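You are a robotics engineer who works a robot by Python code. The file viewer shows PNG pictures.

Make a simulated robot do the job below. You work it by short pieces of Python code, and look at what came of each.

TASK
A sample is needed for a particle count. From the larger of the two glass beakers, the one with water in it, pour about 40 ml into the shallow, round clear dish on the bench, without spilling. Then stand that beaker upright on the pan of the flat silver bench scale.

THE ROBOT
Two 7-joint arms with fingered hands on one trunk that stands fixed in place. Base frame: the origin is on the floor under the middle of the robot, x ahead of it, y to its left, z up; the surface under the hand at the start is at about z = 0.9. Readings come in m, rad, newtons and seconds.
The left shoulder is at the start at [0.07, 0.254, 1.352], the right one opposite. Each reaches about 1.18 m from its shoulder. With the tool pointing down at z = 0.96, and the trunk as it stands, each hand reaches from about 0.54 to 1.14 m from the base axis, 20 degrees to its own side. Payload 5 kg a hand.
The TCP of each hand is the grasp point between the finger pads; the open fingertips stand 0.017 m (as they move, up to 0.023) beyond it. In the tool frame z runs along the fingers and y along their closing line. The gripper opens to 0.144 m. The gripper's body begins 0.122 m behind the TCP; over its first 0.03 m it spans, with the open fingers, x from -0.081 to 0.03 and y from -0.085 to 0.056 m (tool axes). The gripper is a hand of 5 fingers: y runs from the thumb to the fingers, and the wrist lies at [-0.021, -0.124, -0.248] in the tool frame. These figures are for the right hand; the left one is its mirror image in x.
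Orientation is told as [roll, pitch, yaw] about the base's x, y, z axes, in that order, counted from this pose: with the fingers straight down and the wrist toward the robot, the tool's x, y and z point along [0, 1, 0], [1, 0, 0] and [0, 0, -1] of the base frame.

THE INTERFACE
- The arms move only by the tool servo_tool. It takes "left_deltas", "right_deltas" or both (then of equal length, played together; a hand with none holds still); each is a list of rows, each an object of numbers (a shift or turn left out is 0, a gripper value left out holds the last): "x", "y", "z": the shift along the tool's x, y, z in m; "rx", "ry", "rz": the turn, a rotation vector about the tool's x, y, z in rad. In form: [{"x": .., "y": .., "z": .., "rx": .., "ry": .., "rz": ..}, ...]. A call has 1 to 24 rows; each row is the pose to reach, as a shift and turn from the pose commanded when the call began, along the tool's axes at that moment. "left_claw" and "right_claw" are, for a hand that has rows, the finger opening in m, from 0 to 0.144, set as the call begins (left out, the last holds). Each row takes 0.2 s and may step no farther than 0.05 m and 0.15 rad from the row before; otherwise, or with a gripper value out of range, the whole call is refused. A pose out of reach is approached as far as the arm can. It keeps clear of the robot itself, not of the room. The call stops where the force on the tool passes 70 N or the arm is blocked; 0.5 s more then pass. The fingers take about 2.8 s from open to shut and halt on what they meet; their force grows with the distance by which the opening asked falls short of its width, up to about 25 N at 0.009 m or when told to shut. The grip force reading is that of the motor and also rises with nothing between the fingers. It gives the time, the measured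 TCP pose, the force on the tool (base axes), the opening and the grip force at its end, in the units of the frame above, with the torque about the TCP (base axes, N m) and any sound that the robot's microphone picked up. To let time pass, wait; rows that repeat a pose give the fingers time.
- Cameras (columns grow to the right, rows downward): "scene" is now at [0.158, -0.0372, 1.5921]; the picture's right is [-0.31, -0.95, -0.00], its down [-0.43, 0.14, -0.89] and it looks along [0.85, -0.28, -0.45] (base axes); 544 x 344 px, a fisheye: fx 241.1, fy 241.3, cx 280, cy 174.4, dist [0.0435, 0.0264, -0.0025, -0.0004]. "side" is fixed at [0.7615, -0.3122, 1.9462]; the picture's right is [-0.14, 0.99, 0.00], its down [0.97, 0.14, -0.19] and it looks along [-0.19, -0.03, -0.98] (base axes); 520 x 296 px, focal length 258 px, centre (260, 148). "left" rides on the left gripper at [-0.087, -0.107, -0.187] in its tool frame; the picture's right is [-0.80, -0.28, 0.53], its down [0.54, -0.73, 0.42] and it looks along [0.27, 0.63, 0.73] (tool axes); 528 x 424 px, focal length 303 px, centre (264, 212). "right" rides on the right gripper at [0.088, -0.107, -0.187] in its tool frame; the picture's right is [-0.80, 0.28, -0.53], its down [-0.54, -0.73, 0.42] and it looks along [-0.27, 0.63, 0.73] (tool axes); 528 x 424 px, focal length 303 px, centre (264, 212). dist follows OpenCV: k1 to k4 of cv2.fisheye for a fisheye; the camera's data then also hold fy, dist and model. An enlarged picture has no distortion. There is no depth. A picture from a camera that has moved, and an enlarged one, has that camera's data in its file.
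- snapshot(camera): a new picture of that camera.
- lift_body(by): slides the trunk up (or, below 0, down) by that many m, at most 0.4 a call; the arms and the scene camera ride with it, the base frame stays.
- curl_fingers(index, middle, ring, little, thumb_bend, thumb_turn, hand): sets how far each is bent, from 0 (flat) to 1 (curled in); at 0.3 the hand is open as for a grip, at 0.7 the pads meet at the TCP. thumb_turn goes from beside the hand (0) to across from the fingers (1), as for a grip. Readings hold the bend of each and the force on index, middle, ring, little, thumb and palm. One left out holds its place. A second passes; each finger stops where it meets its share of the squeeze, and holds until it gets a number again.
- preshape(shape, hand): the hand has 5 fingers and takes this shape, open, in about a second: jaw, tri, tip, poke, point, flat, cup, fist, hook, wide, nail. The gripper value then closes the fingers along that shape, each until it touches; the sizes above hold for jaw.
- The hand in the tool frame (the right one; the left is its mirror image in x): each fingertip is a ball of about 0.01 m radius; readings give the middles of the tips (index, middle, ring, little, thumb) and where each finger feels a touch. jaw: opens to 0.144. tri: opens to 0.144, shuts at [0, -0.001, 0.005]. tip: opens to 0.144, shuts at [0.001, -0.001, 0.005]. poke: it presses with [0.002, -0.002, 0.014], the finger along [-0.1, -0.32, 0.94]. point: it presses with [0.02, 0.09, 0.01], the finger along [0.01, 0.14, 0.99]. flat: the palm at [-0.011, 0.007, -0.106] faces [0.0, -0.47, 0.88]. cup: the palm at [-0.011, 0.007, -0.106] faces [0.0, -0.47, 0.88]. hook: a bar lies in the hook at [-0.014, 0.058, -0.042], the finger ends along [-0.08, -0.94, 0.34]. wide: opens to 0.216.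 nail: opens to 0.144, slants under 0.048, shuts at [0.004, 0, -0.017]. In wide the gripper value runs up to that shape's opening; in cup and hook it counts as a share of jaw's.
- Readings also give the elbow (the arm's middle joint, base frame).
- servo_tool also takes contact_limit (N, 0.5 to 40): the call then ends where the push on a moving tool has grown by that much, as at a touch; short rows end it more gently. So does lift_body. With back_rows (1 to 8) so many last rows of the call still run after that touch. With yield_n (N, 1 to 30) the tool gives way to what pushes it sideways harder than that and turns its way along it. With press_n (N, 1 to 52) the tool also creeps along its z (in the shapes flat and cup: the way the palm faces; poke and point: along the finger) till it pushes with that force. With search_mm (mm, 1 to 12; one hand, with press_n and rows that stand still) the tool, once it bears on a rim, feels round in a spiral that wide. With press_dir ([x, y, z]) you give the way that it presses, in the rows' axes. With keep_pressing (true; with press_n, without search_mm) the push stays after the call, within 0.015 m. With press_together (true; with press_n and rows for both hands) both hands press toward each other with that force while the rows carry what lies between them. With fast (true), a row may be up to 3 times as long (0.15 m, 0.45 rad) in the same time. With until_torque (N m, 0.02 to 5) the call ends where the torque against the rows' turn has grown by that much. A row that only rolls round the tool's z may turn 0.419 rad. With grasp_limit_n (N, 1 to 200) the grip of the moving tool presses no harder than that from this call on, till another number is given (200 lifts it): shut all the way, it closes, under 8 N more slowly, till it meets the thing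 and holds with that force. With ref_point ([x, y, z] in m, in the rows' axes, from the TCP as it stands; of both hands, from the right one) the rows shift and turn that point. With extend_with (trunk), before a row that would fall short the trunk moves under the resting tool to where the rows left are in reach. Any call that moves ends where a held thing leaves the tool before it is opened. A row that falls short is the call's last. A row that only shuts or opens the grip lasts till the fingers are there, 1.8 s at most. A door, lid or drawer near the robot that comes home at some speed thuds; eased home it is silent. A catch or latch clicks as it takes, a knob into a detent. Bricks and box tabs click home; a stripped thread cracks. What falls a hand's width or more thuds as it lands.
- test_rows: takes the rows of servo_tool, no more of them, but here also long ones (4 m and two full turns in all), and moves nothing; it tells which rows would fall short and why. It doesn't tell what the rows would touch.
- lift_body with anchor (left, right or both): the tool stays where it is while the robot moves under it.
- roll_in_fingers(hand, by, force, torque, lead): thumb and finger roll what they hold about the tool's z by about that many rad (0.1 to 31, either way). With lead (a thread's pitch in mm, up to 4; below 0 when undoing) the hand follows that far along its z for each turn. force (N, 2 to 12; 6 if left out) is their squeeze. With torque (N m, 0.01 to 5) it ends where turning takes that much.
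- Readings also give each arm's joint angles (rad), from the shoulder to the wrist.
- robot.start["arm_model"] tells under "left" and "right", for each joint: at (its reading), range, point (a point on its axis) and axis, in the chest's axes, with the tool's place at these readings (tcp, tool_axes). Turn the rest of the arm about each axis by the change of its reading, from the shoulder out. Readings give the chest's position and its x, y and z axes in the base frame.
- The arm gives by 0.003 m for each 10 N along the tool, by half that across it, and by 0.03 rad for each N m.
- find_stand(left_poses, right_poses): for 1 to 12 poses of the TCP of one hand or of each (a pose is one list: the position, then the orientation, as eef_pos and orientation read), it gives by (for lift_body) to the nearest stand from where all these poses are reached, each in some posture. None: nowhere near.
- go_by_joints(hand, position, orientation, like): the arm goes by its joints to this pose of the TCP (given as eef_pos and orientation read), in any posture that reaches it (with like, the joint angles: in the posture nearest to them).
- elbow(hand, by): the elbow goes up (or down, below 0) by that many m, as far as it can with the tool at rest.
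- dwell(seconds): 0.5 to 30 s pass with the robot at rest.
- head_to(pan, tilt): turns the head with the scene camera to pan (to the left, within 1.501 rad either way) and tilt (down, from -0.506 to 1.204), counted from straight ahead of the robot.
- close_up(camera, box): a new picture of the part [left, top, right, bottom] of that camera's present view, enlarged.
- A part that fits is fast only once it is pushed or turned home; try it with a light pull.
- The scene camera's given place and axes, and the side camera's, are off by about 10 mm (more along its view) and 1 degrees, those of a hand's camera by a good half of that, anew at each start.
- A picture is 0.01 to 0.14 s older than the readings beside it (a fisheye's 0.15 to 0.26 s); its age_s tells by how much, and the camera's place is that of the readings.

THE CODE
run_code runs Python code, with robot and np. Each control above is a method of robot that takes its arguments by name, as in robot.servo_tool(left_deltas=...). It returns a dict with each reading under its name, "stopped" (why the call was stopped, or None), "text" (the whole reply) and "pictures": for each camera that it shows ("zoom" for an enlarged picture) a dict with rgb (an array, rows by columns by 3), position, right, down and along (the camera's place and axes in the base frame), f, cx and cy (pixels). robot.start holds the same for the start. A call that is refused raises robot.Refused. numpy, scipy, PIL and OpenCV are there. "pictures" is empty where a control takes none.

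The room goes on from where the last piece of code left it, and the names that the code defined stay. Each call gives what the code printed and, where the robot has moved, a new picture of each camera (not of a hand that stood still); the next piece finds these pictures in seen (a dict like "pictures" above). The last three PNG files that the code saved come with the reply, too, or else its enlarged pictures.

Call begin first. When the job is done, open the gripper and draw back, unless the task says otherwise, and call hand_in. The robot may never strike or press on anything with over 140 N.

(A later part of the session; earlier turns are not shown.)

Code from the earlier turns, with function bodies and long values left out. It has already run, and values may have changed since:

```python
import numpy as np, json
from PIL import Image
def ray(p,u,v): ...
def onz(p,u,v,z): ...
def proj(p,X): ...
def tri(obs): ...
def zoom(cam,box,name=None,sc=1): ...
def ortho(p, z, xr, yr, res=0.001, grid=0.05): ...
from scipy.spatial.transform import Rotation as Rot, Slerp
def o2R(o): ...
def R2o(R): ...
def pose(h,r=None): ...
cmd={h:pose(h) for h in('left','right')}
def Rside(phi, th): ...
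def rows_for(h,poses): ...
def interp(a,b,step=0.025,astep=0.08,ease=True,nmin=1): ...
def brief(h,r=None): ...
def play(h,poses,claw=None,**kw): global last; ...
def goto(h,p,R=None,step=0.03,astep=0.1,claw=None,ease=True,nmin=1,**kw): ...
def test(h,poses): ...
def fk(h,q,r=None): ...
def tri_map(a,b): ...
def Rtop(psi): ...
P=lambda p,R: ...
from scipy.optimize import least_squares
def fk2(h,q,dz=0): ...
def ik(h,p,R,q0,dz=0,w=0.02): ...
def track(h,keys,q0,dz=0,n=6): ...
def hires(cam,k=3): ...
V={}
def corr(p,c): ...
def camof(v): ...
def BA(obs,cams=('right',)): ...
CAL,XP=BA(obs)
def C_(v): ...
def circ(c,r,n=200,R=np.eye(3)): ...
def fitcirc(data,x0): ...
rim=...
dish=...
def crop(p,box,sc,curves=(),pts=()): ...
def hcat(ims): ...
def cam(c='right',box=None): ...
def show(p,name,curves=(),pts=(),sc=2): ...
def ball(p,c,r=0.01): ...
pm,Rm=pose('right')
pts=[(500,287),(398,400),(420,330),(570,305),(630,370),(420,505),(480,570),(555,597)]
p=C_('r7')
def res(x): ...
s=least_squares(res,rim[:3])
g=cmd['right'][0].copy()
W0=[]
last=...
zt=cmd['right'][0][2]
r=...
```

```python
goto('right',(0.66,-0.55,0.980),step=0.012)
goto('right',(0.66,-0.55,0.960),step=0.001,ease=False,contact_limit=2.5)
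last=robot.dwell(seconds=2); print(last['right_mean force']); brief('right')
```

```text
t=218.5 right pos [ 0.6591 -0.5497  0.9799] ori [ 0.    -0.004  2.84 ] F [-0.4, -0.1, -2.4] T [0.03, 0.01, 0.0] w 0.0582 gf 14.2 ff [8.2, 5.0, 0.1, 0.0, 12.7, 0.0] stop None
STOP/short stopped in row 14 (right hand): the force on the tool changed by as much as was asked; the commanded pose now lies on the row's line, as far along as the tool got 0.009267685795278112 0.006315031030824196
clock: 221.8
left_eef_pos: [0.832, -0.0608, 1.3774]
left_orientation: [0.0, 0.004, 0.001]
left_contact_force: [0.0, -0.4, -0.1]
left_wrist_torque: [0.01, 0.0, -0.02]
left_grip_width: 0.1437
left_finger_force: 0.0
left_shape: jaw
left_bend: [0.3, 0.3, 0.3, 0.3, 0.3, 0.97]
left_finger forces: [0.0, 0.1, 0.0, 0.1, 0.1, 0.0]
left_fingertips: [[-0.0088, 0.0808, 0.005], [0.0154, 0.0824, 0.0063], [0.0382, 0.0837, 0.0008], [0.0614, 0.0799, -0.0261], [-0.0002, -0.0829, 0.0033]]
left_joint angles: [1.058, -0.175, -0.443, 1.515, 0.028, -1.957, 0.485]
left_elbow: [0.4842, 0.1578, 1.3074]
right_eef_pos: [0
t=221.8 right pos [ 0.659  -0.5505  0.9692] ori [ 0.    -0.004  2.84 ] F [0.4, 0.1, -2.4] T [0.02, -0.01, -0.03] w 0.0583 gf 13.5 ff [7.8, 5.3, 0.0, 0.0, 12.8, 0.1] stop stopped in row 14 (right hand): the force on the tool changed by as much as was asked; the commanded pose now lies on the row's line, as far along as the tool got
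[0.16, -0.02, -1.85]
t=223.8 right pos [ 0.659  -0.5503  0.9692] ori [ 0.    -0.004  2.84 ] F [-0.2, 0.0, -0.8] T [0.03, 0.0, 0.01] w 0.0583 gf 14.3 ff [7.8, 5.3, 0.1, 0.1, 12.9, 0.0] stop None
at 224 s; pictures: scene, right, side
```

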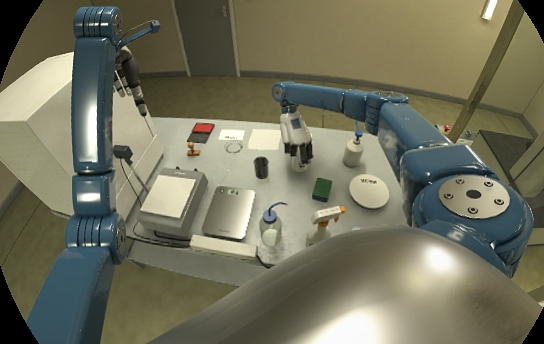

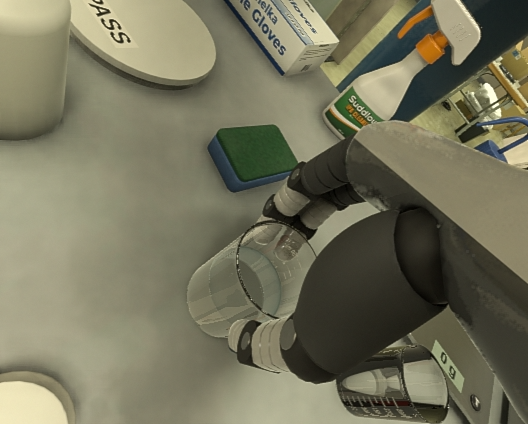

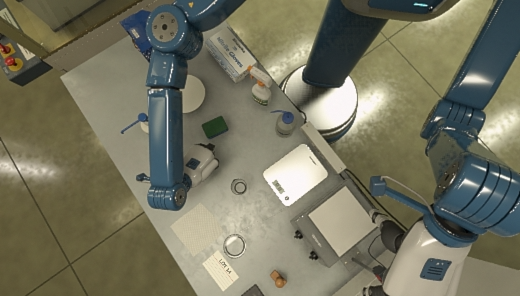

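```python
def play(h,poses,claw=None,**kw):
    global last
    for i in range(0,len(poses),24):
        ch=poses[i:i+24]
        a={h+'_deltas':rows_for(h,ch)}
        if claw is not None and i==0: a[h+'_claw']=claw
        last=robot.servo_tool(**a,**kw)
        pm,Rm=pose(h)
        err=np.linalg.norm(pm-ch[-1][0]); aerr=np.linalg.norm(Rot.from_matrix(Rm.T@ch[-1][1]).as_rotvec())
        if last['stopped'] or err>0.008 or aerr>0.05:
            print('STOP/short',last['stopped'],round(err,4),round(aerr,4)); cmd[h]=(pm,Rm); return False
        cmd[h]=(np.array(ch[-1][0],float),ch[-1][1])
    return True
goto('right',cmd['right'][0]-[0,0,0.001],nmin=2)
last=robot.dwell(seconds=2); print(last['right_mean force'])
play('right',[cmd['right']]*6,claw=0.11); brief('right')
goto('right',cmd['right'][0]+[0,0,0.07],step=0.015)
V['r8']=zoom('right',[120,170,380,400]); show(C_('r8'),'a.png',[(circ([0.659,-0.5503,0.988],0.0352),'red')]); P8=pose('right')
goto('right',(0.64,-0.56,1.13),Rtop(110))
V['r9']=hires('right',2); P9=pose('right'); Image.fromarray(V['r9']['rgb']).save('b.png')
print(last['right_joint angles'],last['right_elbow'])
```

```text
t=224.3 right pos [ 0.659  -0.5503  0.9691] ori [ 0.    -0.004  2.84 ] F [0.0, 0.6, -1.1] T [0.02, 0.03, -0.02] w 0.0583 gf 14.5 ff [7.8, 5.3, 0.0, 0.1, 13.0, 0.0] stop None
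[0.44, 0.21, -0.94]
t=229.1 right pos [ 0.6606 -0.5502  0.9686] ori [ 0.    -0.003  2.84 ] F [0.6, 0.7, 0.2] T [0.02, 0.0, 0.03] w 0.11 gf 0.0 ff [0.0, 0.1, 0.0, 0.0, 0.1, 0.1] stop None
t=231.1 right pos [ 0.6599 -0.5497  1.0379] ori [ 0.    -0.002  2.842] F [0.6, 0.1, -0.5] T [-0.02, 0.01, -0.03] w 0.11 gf 0.1 ff [0.1, 0.0, 0.0, 0.0, 0.1, 0.0] stop None
t=234.3 right pos [ 0.6408 -0.5611  1.1296] ori [-0.003  0.     1.92 ] F [-0.4, 0.2, -0.5] T [0.04, -0.02, 0.0] w 0.11 gf 0.1 ff [0.0, 0.0, 0.0, 0.1, 0.0, 0.0] stop None
[1.11, 1.18, -1.168, 1.311, 2.035, -1.656, -1.815] [0.2632, -0.6727, 1.4211]
at 234 s; pictures: scene, right, side, a.png, b.png
```

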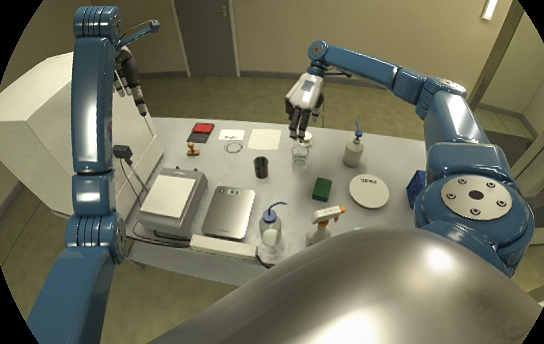

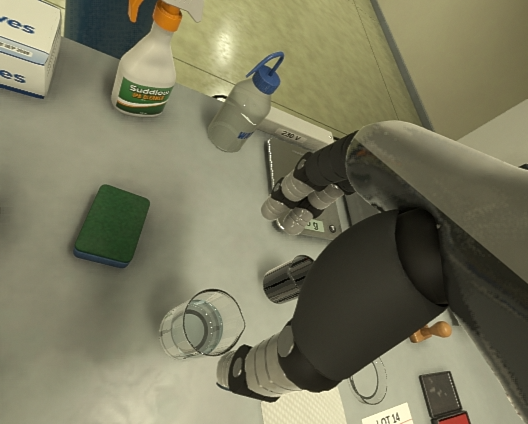

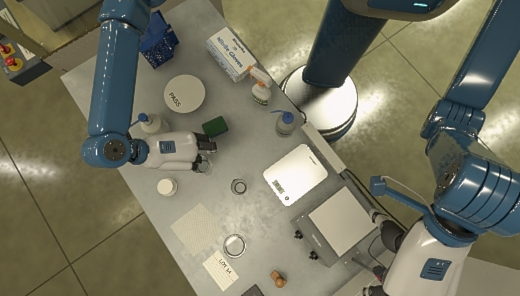

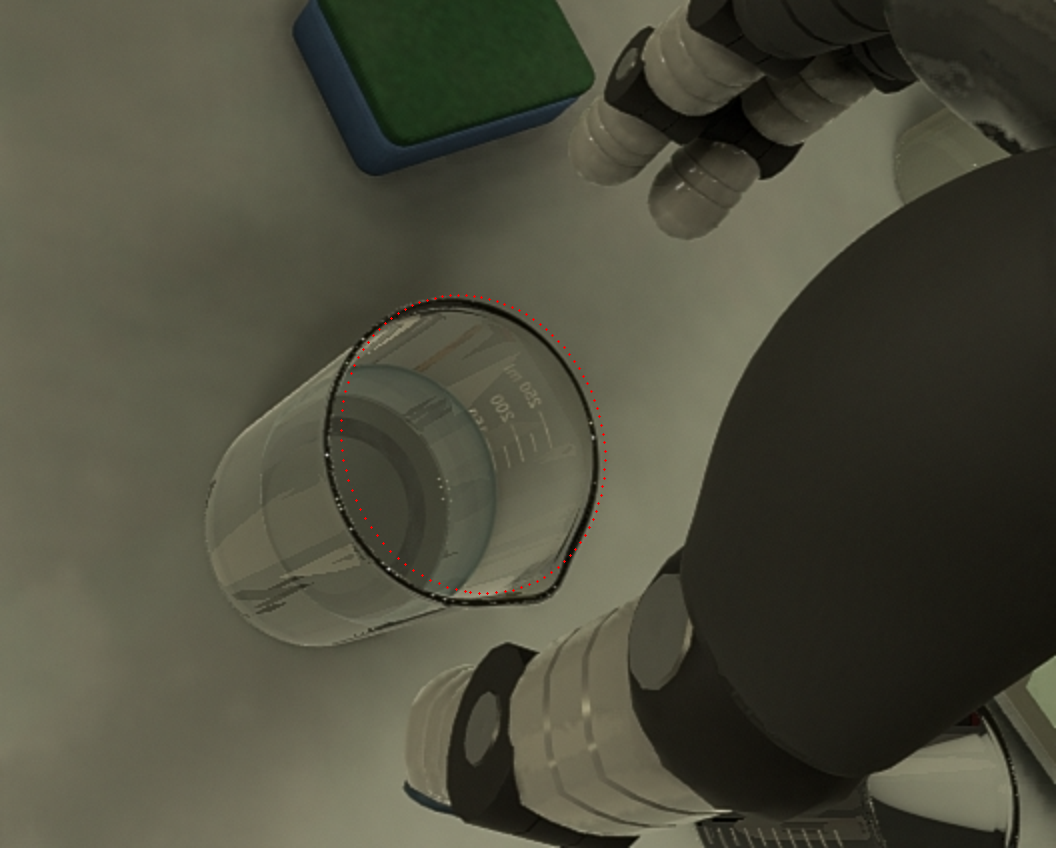

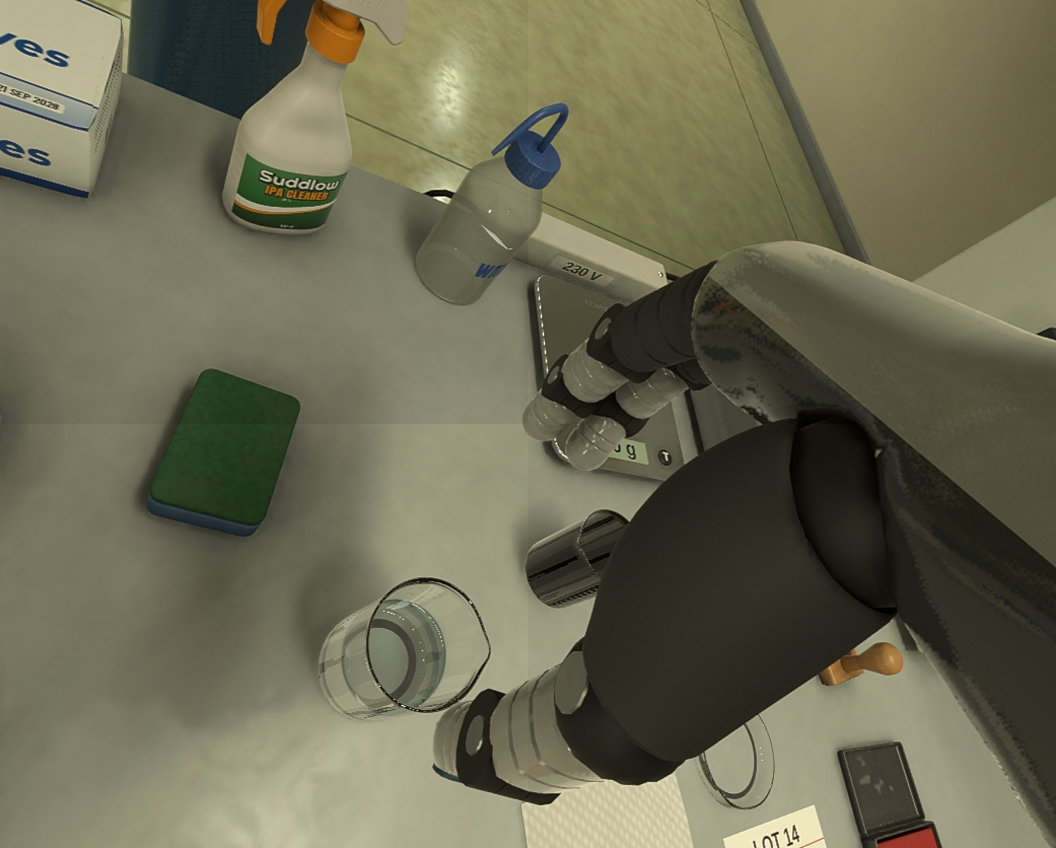

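```python
def fitrim(p,pts,x0,r=0.0352,z=None):
    if z is None:
        s=least_squares(lambda x:[np.hypot(*(onz(p,u,v,x[2])[:2]-x[:2]))-r for u,v in pts],x0); return s.x,np.abs(s.fun).max()
    s=least_squares(lambda x:[np.hypot(*(onz(p,u,v,z)[:2]-x[:2]))-r for u,v in pts],x0[:2]); return np.array([*s.x,z]),np.abs(s.fun).max()
c8,e=fitrim(C_('r8'),np.array([(450,299),(329,440),(597,460),(360,340),(550,345),(360,535),(410,582),(587,405)])/2,[0.66,-0.55,0.988]); print(c8,e)
s8=onz(C_('r8'),551/2,595/2,c8[2]); print(np.degrees(np.arctan2(*(s8-c8)[[1,0]])),np.linalg.norm(s8-c8))
c9,e=fitrim(C_('r9'),[(428,578),(367,645),(385,595),(465,592),(385,692),(425,711),(455,704)],[0.66,-0.55,0.988]); print(c9,e)
s9=onz(C_('r9'),490,650,c9[2]); print(np.degrees(np.arctan2(*(s9-c9)[[1,0]])),np.linalg.norm(s9-c9))
Rg=Rside(37,40); G=np.array([0.66,-0.552,0.953])
keys=[((0.62,-0.58,1.16),Rtop(20)),(G-0.12*Rg[:,2]+[0,0,0.03],Rg),(G,Rg),(G+[0,0,0.1],Rg),((0.85,-0.50,1.05),Rside(60,40)),((0.91,-0.43,0.98),Rside(60,40)),((0.92,-0.42,0.97),Rside(60,70)),((0.92,-0.42,0.96),Rside(60,108)),((0.91,-0.43,1.06),Rside(60,40)),((0.64,-0.19,1.06),Rside(100,40)),((0.64,-0.19,0.975),Rside(100,40))]
test('right',keys); track('right',keys,last['right_joint angles'])
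```

```text
[ 0.6608 -0.5533  0.9887] 0.0002911201558075671
36.40335989664881 0.03935512953905137
[ 0.6609 -0.5563  0.9912] 0.0006933425188666992
37.15642063108514 0.03780968176654804
every row is in reach
right fingertips at the last pose, as now bent (base frame): [[0.7, -0.165, 0.981], [0.704, -0.181, 0.962], [0.644, -0.273, 0.999], [0.645, -0.291, 0.991], [0.574, -0.198, 0.972]]
[ 0.62 -0.58  1.16] q [ 0.99  1.6  -1.21  1.87  1.59 -0.71 -0.11] e 0.000 elbow [ 0.1  -0.72  1.5 ] wrist [ 0.51 -0.64  1.41]
[ 0.5866 -0.6073  1.0601] q [ 1.91  1.8  -2.57  1.98 -0.31 -0.39  2.85] e 0.002 elbow [-0.   -0.71  1.44] wrist [ 0.35 -0.63  1.2 ]
[ 0.66  -0.552  0.953] q [-0.19  1.22 -0.45  1.77 -0.34 -0.45  2.74] e 0.000 elbow [ 0.07 -0.69  1.32] wrist [ 0.42 -0.58  1.1 ]
[ 0.66  -0.552  1.053] q [-0.25  1.46 -0.4   1.95 -0.23 -0.53  2.85] e 0.000 elbow [ 0.09 -0.72  1.43] wrist [ 0.42 -0.58  1.2 ]
[ 0.85 -0.5   1.05] q [ 0.64  1.1  -0.92  1.38  1.49 -0.27  0.81] e 0.003 elbow [ 0.23 -0.66  1.32] wrist [ 0.64 -0.61  1.19]
[ 0.91 -0.43  0.98] q [ 0.69  0.87 -0.96  1.17  1.38 -0.25  0.82] e 0.000 elbow [ 0.29 -0.59  1.27] wrist [ 0.7  -0.54  1.12]
[ 0.92 -0.42  0.97] q [ 0.83  0.77 -0.99  1.22  0.69 -0.79  1.17] e 0.000 elbow [ 0.35 -0.56  1.28] wrist [ 0.76 -0.45  1.2 ]
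[ 0.92 -0.42  0.96] q [ 1.05  0.51 -1.23  0.98  0.43 -1.28  1.03] e 0.000 elbow [ 0.44 -0.46  1.3 ] wrist [ 0.84 -0.31  1.2 ]
[ 0.91 -0.43  1.06] q [ 0.69  0.93 -0.85  1.32  1.18 -0.38  1.02] e 0.000 elbow [ 0.28 -0.61  1.29] wrist [ 0.7  -0.54  1.2 ]
[ 0.64 -0.19  1.06] q [ 0.49  1.08 -0.9   1.88  1.64 -0.45  0.41] e 0.000 elbow [ 0.21 -0.65  1.3 ] wrist [ 0.55 -0.41  1.2 ]
[ 0.64  -0.19   0.975] q [ 0.4   0.98 -0.89  1.74  1.75 -0.42  0.17] e 0.000 elbow [ 0.2  -0.63  1.25] wrist [ 0.55 -0.41  1.12]
at 234 s; pictures: scene, side
```

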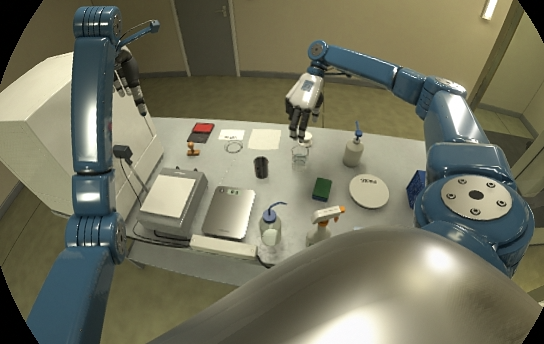

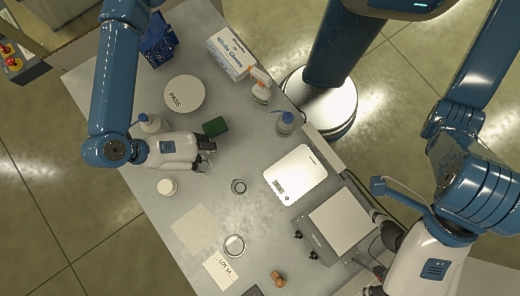

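```python
ZT=0.898
def Rb(phi,t):
    # beaker frame: e1 spout, e3 axis, tilted by t toward azimuth phi
    return Rot.from_euler('z',phi,degrees=True).as_matrix()@Rot.from_euler('y',t,degrees=True).as_matrix()
Rtb=Rg.T@Rb(37,0); ptb=Rg.T@(np.array([0.6608,-0.5533,ZT])-(np.array([0.6608,-0.5533,ZT+0.056])-0.005*Rg[:,2]))
LIP=np.array([0.039,0,0.090])
def tool_for_lip(L,phi,t):
    B=Rb(phi,t); R=B@Rtb.T; o=np.array(L)-B@LIP; return o-R@ptb,R
def J(h='right'): print('   q',last[h+'_joint angles'],'elbow',last[h+'_elbow'])
goto('right',(0.72,-0.55,1.15),Rtop(40)); J()
D=dish[:2].copy()
goto('right',*tool_for_lip((*D,1.05),60,20)); J()
goto('right',*tool_for_lip((*D,1.02),60,0)); J()
V['d0']=zoom('right',[100,100,400,400],'a.png',2)
for t,z in ((30,1.0),(55,0.975),(68,0.97)):
    goto('right',*tool_for_lip((*D,z),60,t),astep=0.07); J()
    V['d%d'%t]=zoom('right',[100,100,400,400],{30:None,55:'b.png',68:'c.png'}[t],2)
```

```text
t=238.5 right pos [ 0.7198 -0.5494  1.1484] ori [ 0.    -0.003  0.705] F [-0.1, 1.0, 0.6] T [0.0, -0.01, -0.03] w 0.11 gf 0.1 ff [0.1, 0.1, 0.1, 0.0, 0.0, 0.0] stop None
   q [1.059, 1.325, -1.155, 1.562, 1.81, -0.925, -0.627] elbow [0.2017, -0.6966, 1.4455]
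t=243.0 right pos [ 0.9161 -0.4212  1.0354] ori [ 0.527 -0.003 -0.516] F [-0.5, 0.1, -0.3] T [0.02, -0.02, 0.03] w 0.11 gf 0.0 ff [0.0, 0.1, 0.1, 0.0, 0.0, 0.0] stop None
   q [0.983, 0.939, -1.227, 1.363, 0.848, -0.616, 1.339] elbow [0.3279, -0.6094, 1.3456]
t=244.7 right pos [ 0.9211 -0.4165  0.9883] ori [ 0.872 -0.001 -0.516] F [-1.1, -0.2, -0.3] T [0.04, -0.04, -0.02] w 0.11 gf 0.1 ff [0.0, 0.0, 0.1, 0.0, 0.0, 0.0] stop None
   q [0.887, 0.92, -1.286, 1.199, 1.255, -0.136, 1.129] elbow [0.3145, -0.6058, 1.3118]
t=247.4 right pos [ 0.917  -0.4215  0.9933] ori [ 0.351 -0.004 -0.519] F [-0.8, 0.4, 0.1] T [-0.01, -0.01, -0.02] w 0.11 gf 0.1 ff [0.0, 0.0, 0.1, 0.1, 0.1, 0.0] stop None
   q [0.984, 0.864, -1.237, 1.309, 0.742, -0.754, 1.316] elbow [0.3492, -0.5884, 1.3303]
t=249.7 right pos [ 0.9186 -0.4208  0.9931] ori [-0.087 -0.001 -0.522] F [0.2, 0.4, 0.5] T [0.0, 0.0, -0.01] w 0.11 gf 0.0 ff [0.1, 0.1, 0.0, 0.1, 0.1, 0.0] stop None
   q [1.134, 0.702, -1.382, 1.208, 0.637, -1.143, 1.211] elbow [0.416, -0.5285, 1.3445]
t=251.4 right pos [ 0.9209 -0.4161  0.9985] ori [-0.315 -0.001 -0.52 ] F [0.6, 0.4, 0.3] T [-0.04, 0.03, -0.04] w 0.11 gf 0.2 ff [0.0, 0.0, 0.0, 0.0, 0.1, 0.0] stop None
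   q [1.189, 0.583, -1.449, 1.1, 0.59, -1.309, 1.126] elbow [0.4514, -0.4841, 1.3497]
at 251 s; pictures: scene, right, side, a.png, b.png, c.png
```

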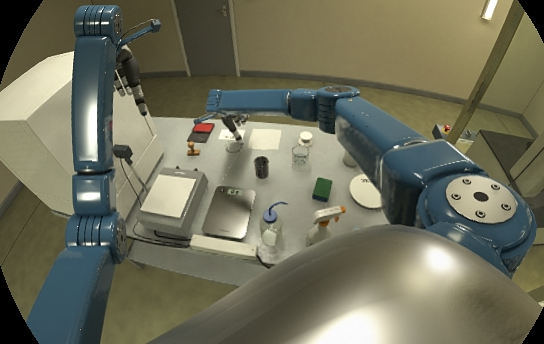

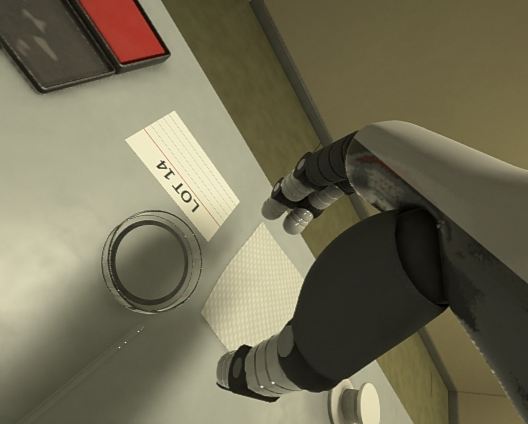

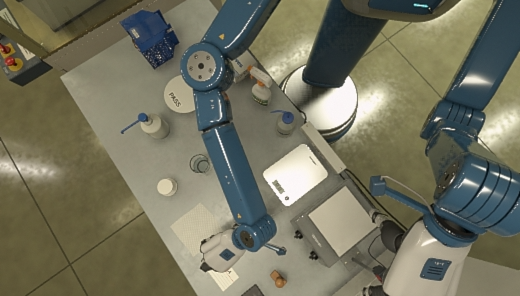

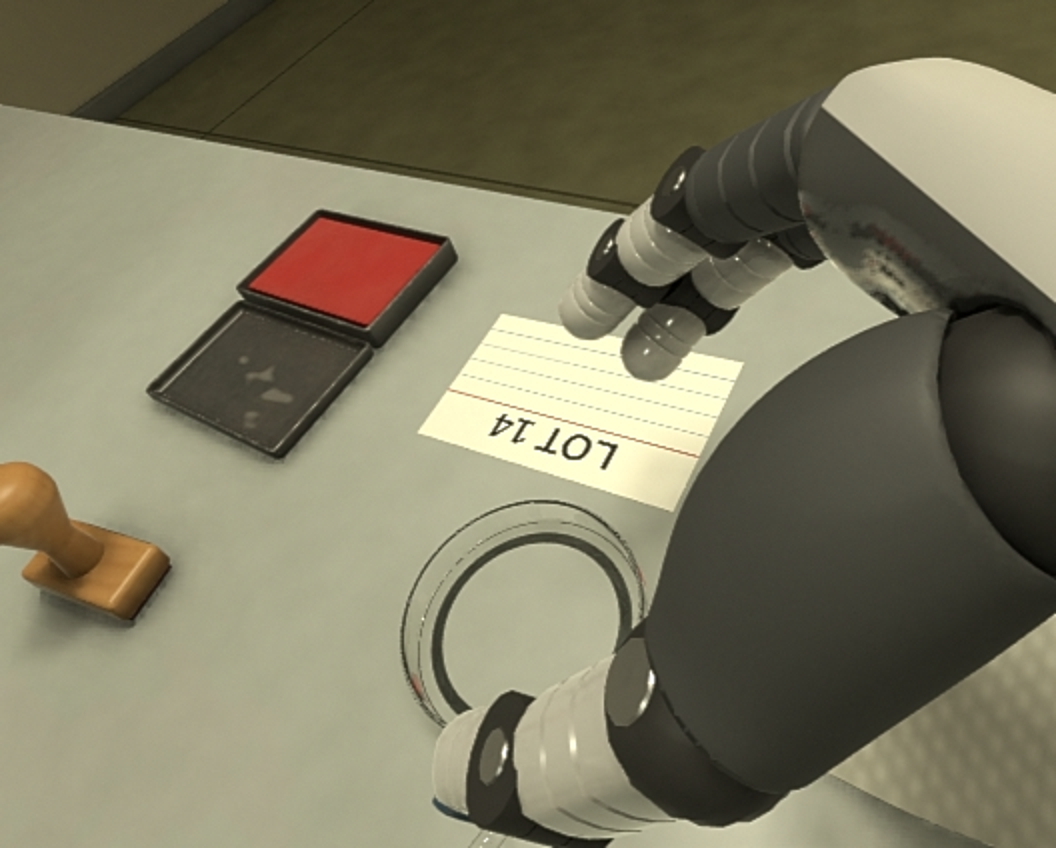

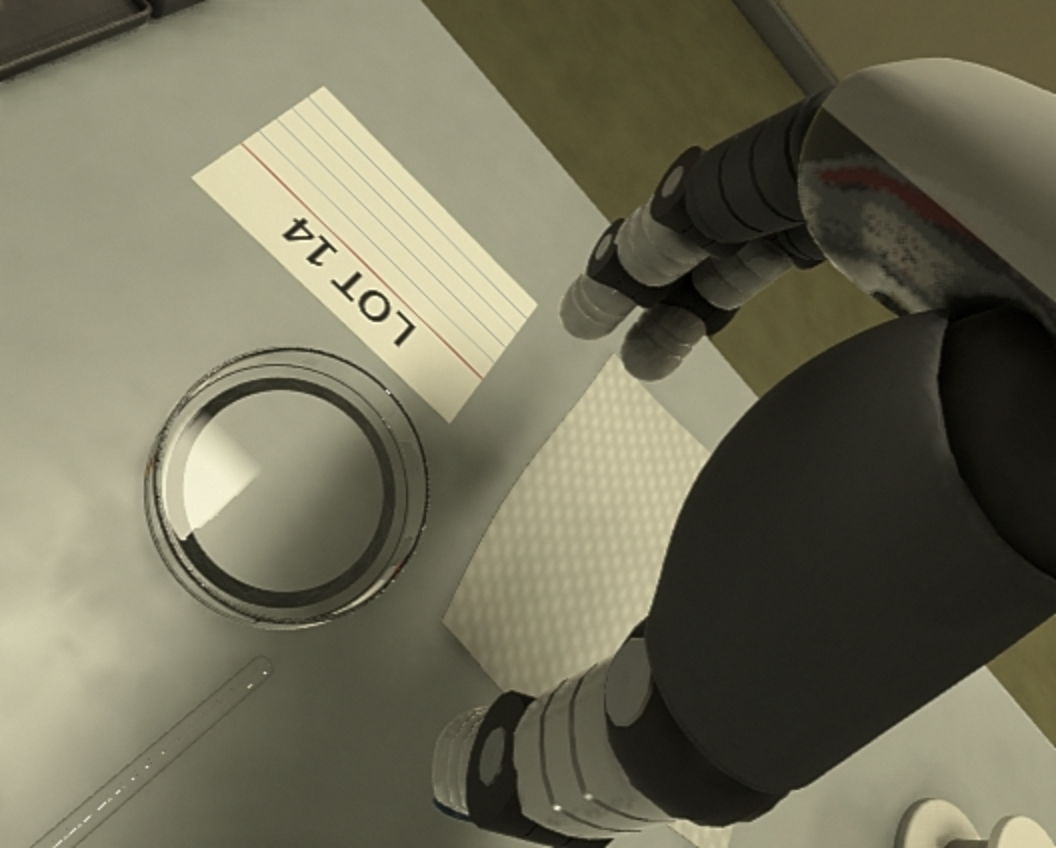

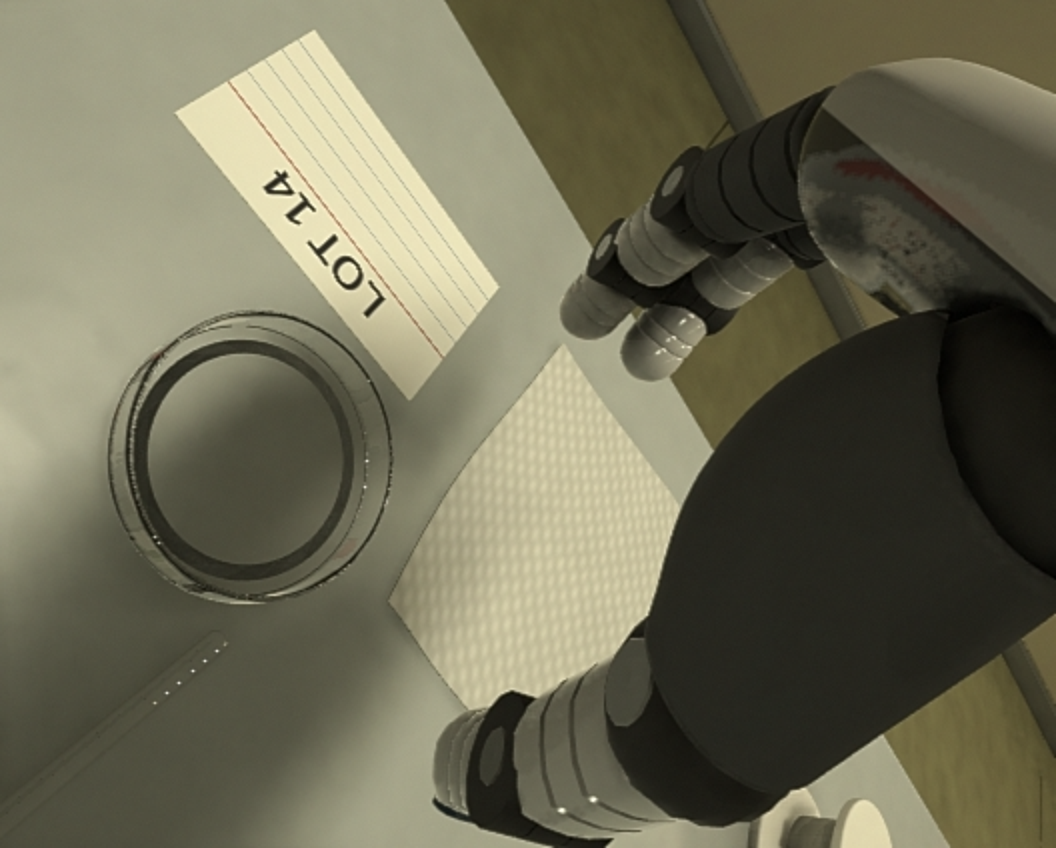

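```python
dd={'d0':np.array([(545,500),(402,640),(450,535),(610,530),(418,570),(420,698)])/2,'d55':np.array([(285,347),(429,490),(290,622),(155,480),(200,378),(388,392),(190,578),(385,585)])/2,'d68':np.array([(260,311),(392,455),(250,601),(129,450),(170,343),(350,350),(165,560),(350,555)])/2}
for v in dd: print(v,fitrim(C_(v),dd[v],dish[:3],r=0.044))
dish2=fitcirc(dd,dish)
cards={'A':dict(d0=(418,433),d55=(191,177),d68=(175,113)),'B':dict(d0=(499,314),d55=(324,86),d68=(316,30)),'C':dict(d0=(743,363),d55=(538,304),d68=(499,287)),'D':dict(d0=(672,512),d55=(450,423),d68=(411,400))}
for n,o in cards.items(): print(n,tri([(C_(v),u/2,w/2) for v,(u,w) in o.items()]),XP[n])
goto('right',*tool_for_lip((*D,1.07),60,10),astep=0.08); J()
G=np.array([0.6608,-0.5533,ZT+0.056])-0.005*Rg[:,2]
goto('right',(0.70,-0.58,1.10),Rside(50,45),claw=0.115); J()
goto('right',G-0.075*Rg[:,2]+[0,0,0.045],Rg); J()
goto('right',G-0.075*Rg[:,2],Rg,contact_limit=3); J()
V['g1']=zoom('right',[100,130,400,400]); show(C_('g1'),'a.png',[(circ(c8,0.0352),'red')])
```

```text
d0 (array([ 0.9473, -0.3745,  0.9015]), np.float64(0.0007699205065438974))
d55 (array([ 0.94  , -0.3768,  0.9081]), np.float64(0.0007120670215758421))
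d68 (array([ 0.9399, -0.3768,  0.9093]), np.float64(0.0015131276881069217))
[ 0.9401 -0.3765  0.9097  0.0438] rms 0.0008454142507334847
A (array([ 1.0499, -0.3436,  0.8947]), [0.000544271844269436, 0.00035294494825916314, 0.0004792859843317943]) [ 1.0519 -0.3453  0.8967]
B (array([ 1.1059, -0.3931,  0.897 ]), [0.0005106813256899976, 0.0003435158790169713, 0.00019269110606087294]) [ 1.1074 -0.396   0.8986]
C (array([ 1.023 , -0.4903,  0.8954]), [0.00031483243788235215, 0.00022517777453342434, 0.00018613594861644538]) [ 1.0244 -0.4918  0.8976]
D (array([ 0.9651, -0.4396,  0.8965]), [7.330080346102791e-05, 0.0004321294426696187, 0.00043439466012519653]) [ 0.9675 -0.4416  0.8969]
t=255.5 right pos [ 0.9189 -0.4195  1.048 ] ori [ 0.694 -0.007 -0.519] F [-0.7, -0.1, 0.3] T [-0.02, 0.02, -0.02] w 0.11 gf 0.0 ff [0.0, 0.0, 0.1, 0.0, 0.2, 0.1] stop None
   q [0.902, 0.96, -1.141, 1.356, 0.937, -0.466, 1.312] elbow [0.3083, -0.6191, 1.3319]
t=259.7 right pos [ 0.7003 -0.5785  1.0991] ori [ 0.782 -0.003 -0.695] F [-0.6, -0.8, -0.6] T [0.01, -0.05, 0.01] w 0.1158 gf 0.1 ff [0.1, 0.0, 0.1, 0.0, 0.0, 0.1] stop None
   q [0.34, 1.546, -0.857, 1.819, 0.346, -0.237, 2.211] elbow [0.1041, -0.7219, 1.4733]
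t=264.6 right pos [ 0.6119 -0.5901  1.0495] ori [ 0.873 -0.001 -0.923] F [0.2, 0.1, 0.9] T [0.0, -0.01, -0.05] w 0.1161 gf 0.2 ff [0.1, 0.0, 0.0, 0.0, 0.0, 0.1] stop None
   q [-0.641, 0.979, 0.328, 1.972, 0.403, -0.473, 1.778] elbow [-0.052, -0.6489, 1.2804]
t=266.8 right pos [ 0.613  -0.5892  1.0055] ori [ 0.873 -0.001 -0.923] F [0.1, 0.7, -0.3] T [-0.02, 0.02, -0.01] w 0.1161 gf 0.2 ff [0.0, 0.0, 0.1, 0.0, 0.0, 0.0] stop None
   q [-0.574, 0.922, 0.243, 1.897, 0.361, -0.419, 1.744] elbow [-0.0507, -0.6317, 1.2505]
at 267 s; pictures: scene, right, side, a.png
```

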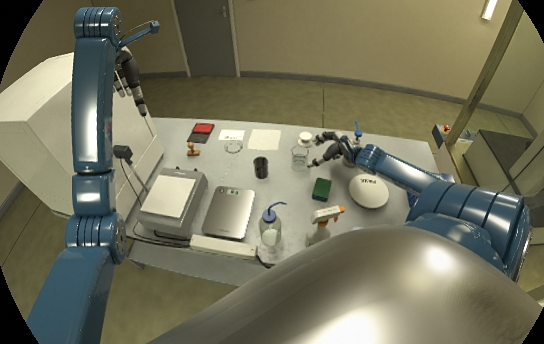

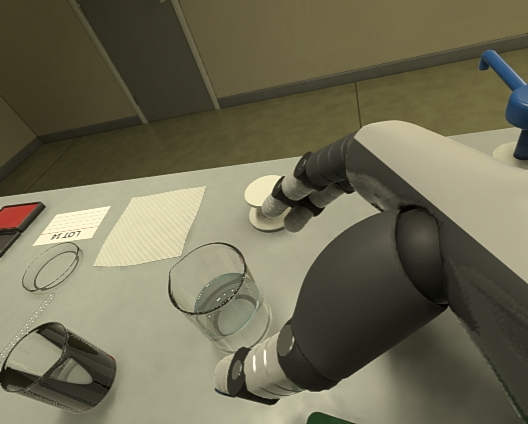

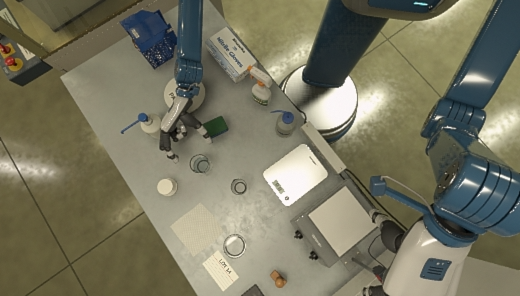

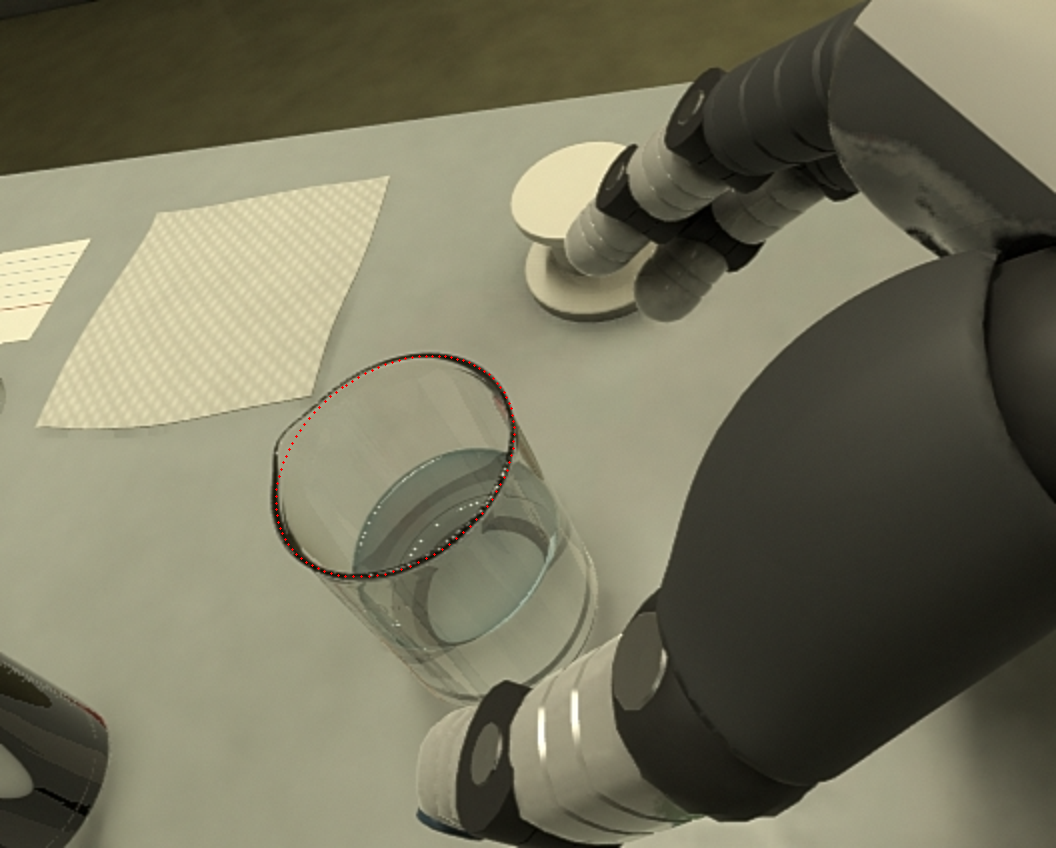

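```python
G=np.array([c8[0],c8[1],ZT+0.054])-0.005*Rg[:,2]+0.004*Rg[:,1]
goto('right',G-0.06*Rg[:,2],Rg)
goto('right',G,Rg,step=0.01,contact_limit=2.5); J()
V['g2']=zoom('right',[130,130,400,400]); show(C_('g2'),'a.png',[(circ(c8,0.0352),'red'),(circ([c8[0],c8[1],ZT],0.0345),'lime')])
zoom('scene',[275,120,355,190],'b.png',1.5)
print(last['right_fingertips'])
```

```text
t=267.6 right pos [ 0.6246 -0.5865  0.9937] ori [ 0.873 -0.001 -0.923] F [0.3, -0.3, 1.2] T [-0.01, -0.01, -0.03] w 0.1161 gf 0.0 ff [0.1, 0.0, 0.0, 0.1, 0.0, 0.1] stop None
t=270.7 right pos [ 0.6616 -0.5577  0.9552] ori [ 0.873 -0.001 -0.923] F [0.4, 0.2, 0.7] T [0.0, 0.02, -0.02] w 0.1161 gf 0.2 ff [0.1, 0.1, 0.1, 0.0, 0.0, 0.0] stop None
   q [-0.349, 0.838, 0.056, 1.778, 0.279, -0.435, 1.721] elbow [-0.0033, -0.601, 1.1968]
[[0.0134, 0.0671, 0.0064], [-0.012, 0.0684, 0.0058], [-0.0346, -0.0097, -0.0786], [-0.0518, -0.0118, -0.0882], [-0.0002, -0.0691, 0.0044]]
at 271 s; pictures: scene, right, side, a.png, b.png
```

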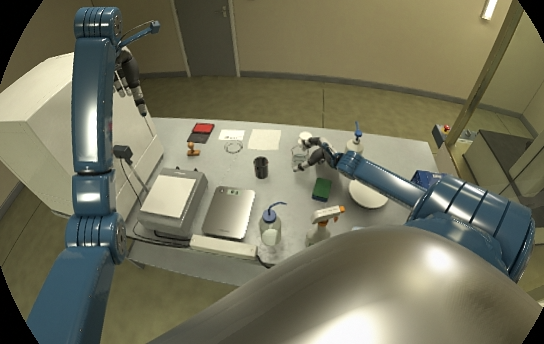

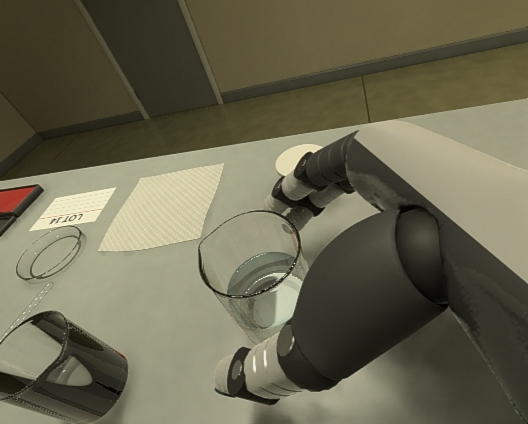

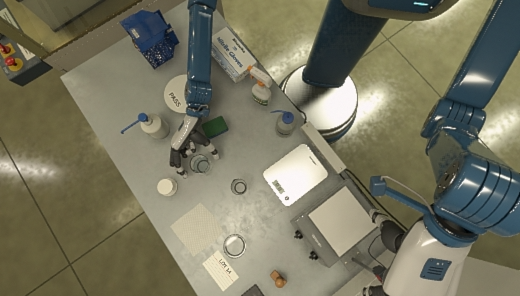

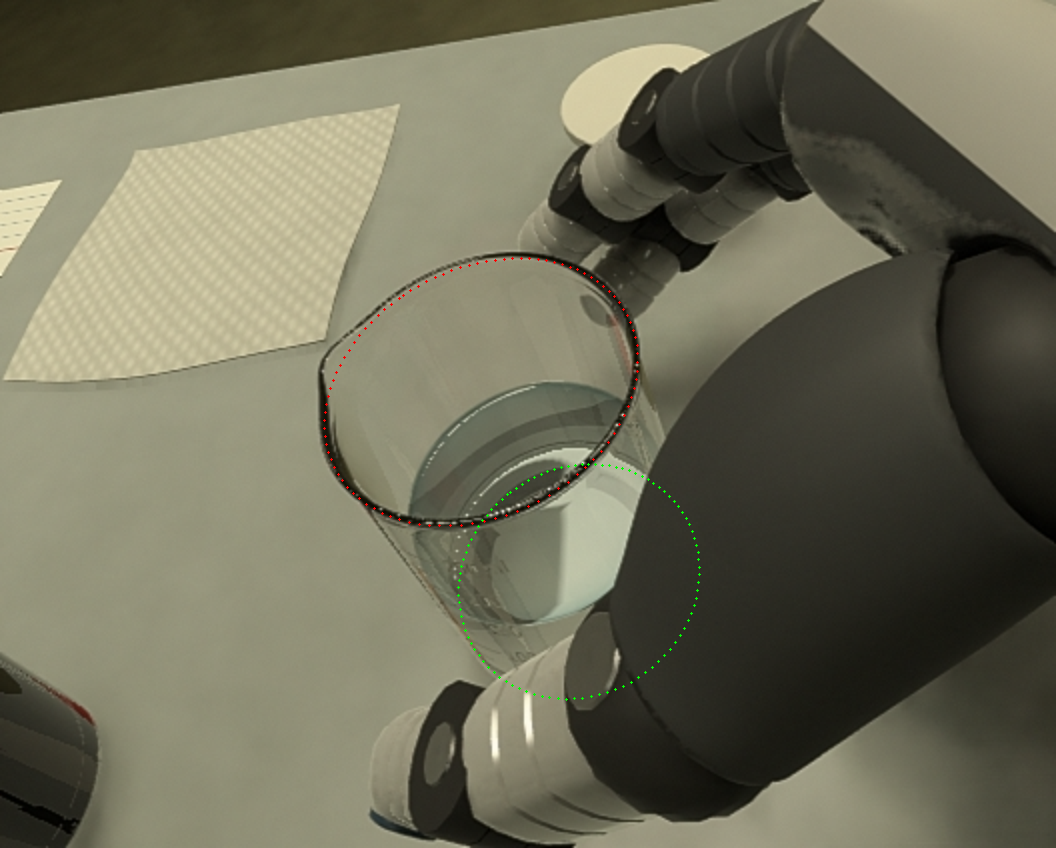

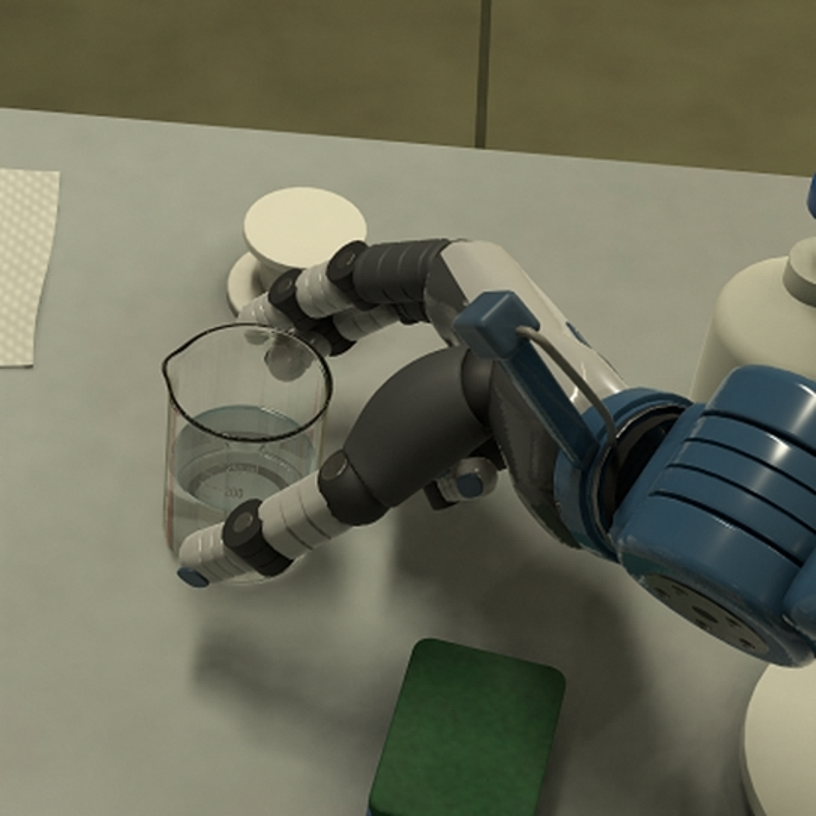

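```python
last=robot.dwell(seconds=30); print('empty',last['right_mean force'])
V['g3']=zoom('right',[185,200,335,335]); PG0=pose('right')
play('right',[cmd['right']]*4,claw=0.082); brief('right')
play('right',[cmd['right']]*8,claw=0.0,grasp_limit_n=18); brief('right'); print(last['right_fingertips'],last['right_touch'],last['right_mean force'])
V['g4']=zoom('right',[185,200,335,335]); PG1=pose('right')
goto('right',G+[0,0,0.012],step=0.005)
goto('right',G+[0,0,0.05],step=0.012)
V['g5']=zoom('right',[185,200,335,335]); PG2=pose('right')
hcat([Image.fromarray(V[k]['rgb']).resize((660,530)) for k in('g3','g4','g5')]).save('a.png')
print(last['right_touch'])
```

```text
empty [0.04, -0.01, 0.0]
t=302.4 right pos [ 0.6615 -0.5579  0.9553] ori [ 0.873 -0.001 -0.923] F [0.2, -0.2, 0.0] T [0.0, 0.02, 0.05] w 0.0817 gf 0.1 ff [0.0, 0.0, 0.0, 0.0, 0.1, 0.0] stop None
t=305.1 right pos [ 0.6614 -0.5579  0.9552] ori [ 0.871 -0.001 -0.925] F [0.0, -0.8, -0.5] T [-0.01, 0.04, -0.01] w 0.0581 gf 18.2 ff [8.4, 9.8, 0.0, 0.1, 17.4, 0.1] stop None
[[0.0136, 0.0347, 0.0065], [-0.0125, 0.0371, 0.0061], [-0.0358, -0.0068, -0.0926], [-0.052, -0.0074, -0.1001], [-0.0003, -0.047, 0.0037]] [[0.0116, 0.0281, 0.0047], [-0.0109, 0.0301, 0.0074], None, None, [-0.0008, -0.0387, 0.0027]] [-0.2, 0.15, 0.04]
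t=306.3 right pos [ 0.6612 -0.5573  0.9663] ori [ 0.873 -0.002 -0.922] F [0.3, 0.3, -2.3] T [0.01, -0.02, -0.02] w 0.0579 gf 18.5 ff [8.4, 9.3, 0.1, 0.1, 17.2, 0.1] stop None
t=307.8 right pos [ 0.6623 -0.5589  1.0047] ori [ 0.872 -0.001 -0.919] F [-0.4, 0.6, -2.1] T [0.0, 0.03, 0.01] w 0.0579 gf 18.3 ff [8.7, 9.5, 0.0, 0.0, 18.0, 0.1] stop None
[[0.0112, 0.0277, 0.0042], [-0.0114, 0.0297, 0.0071], None, None, [-0.0013, -0.0394, 0.0024]]
at 308 s; pictures: scene, right, side, a.png
```

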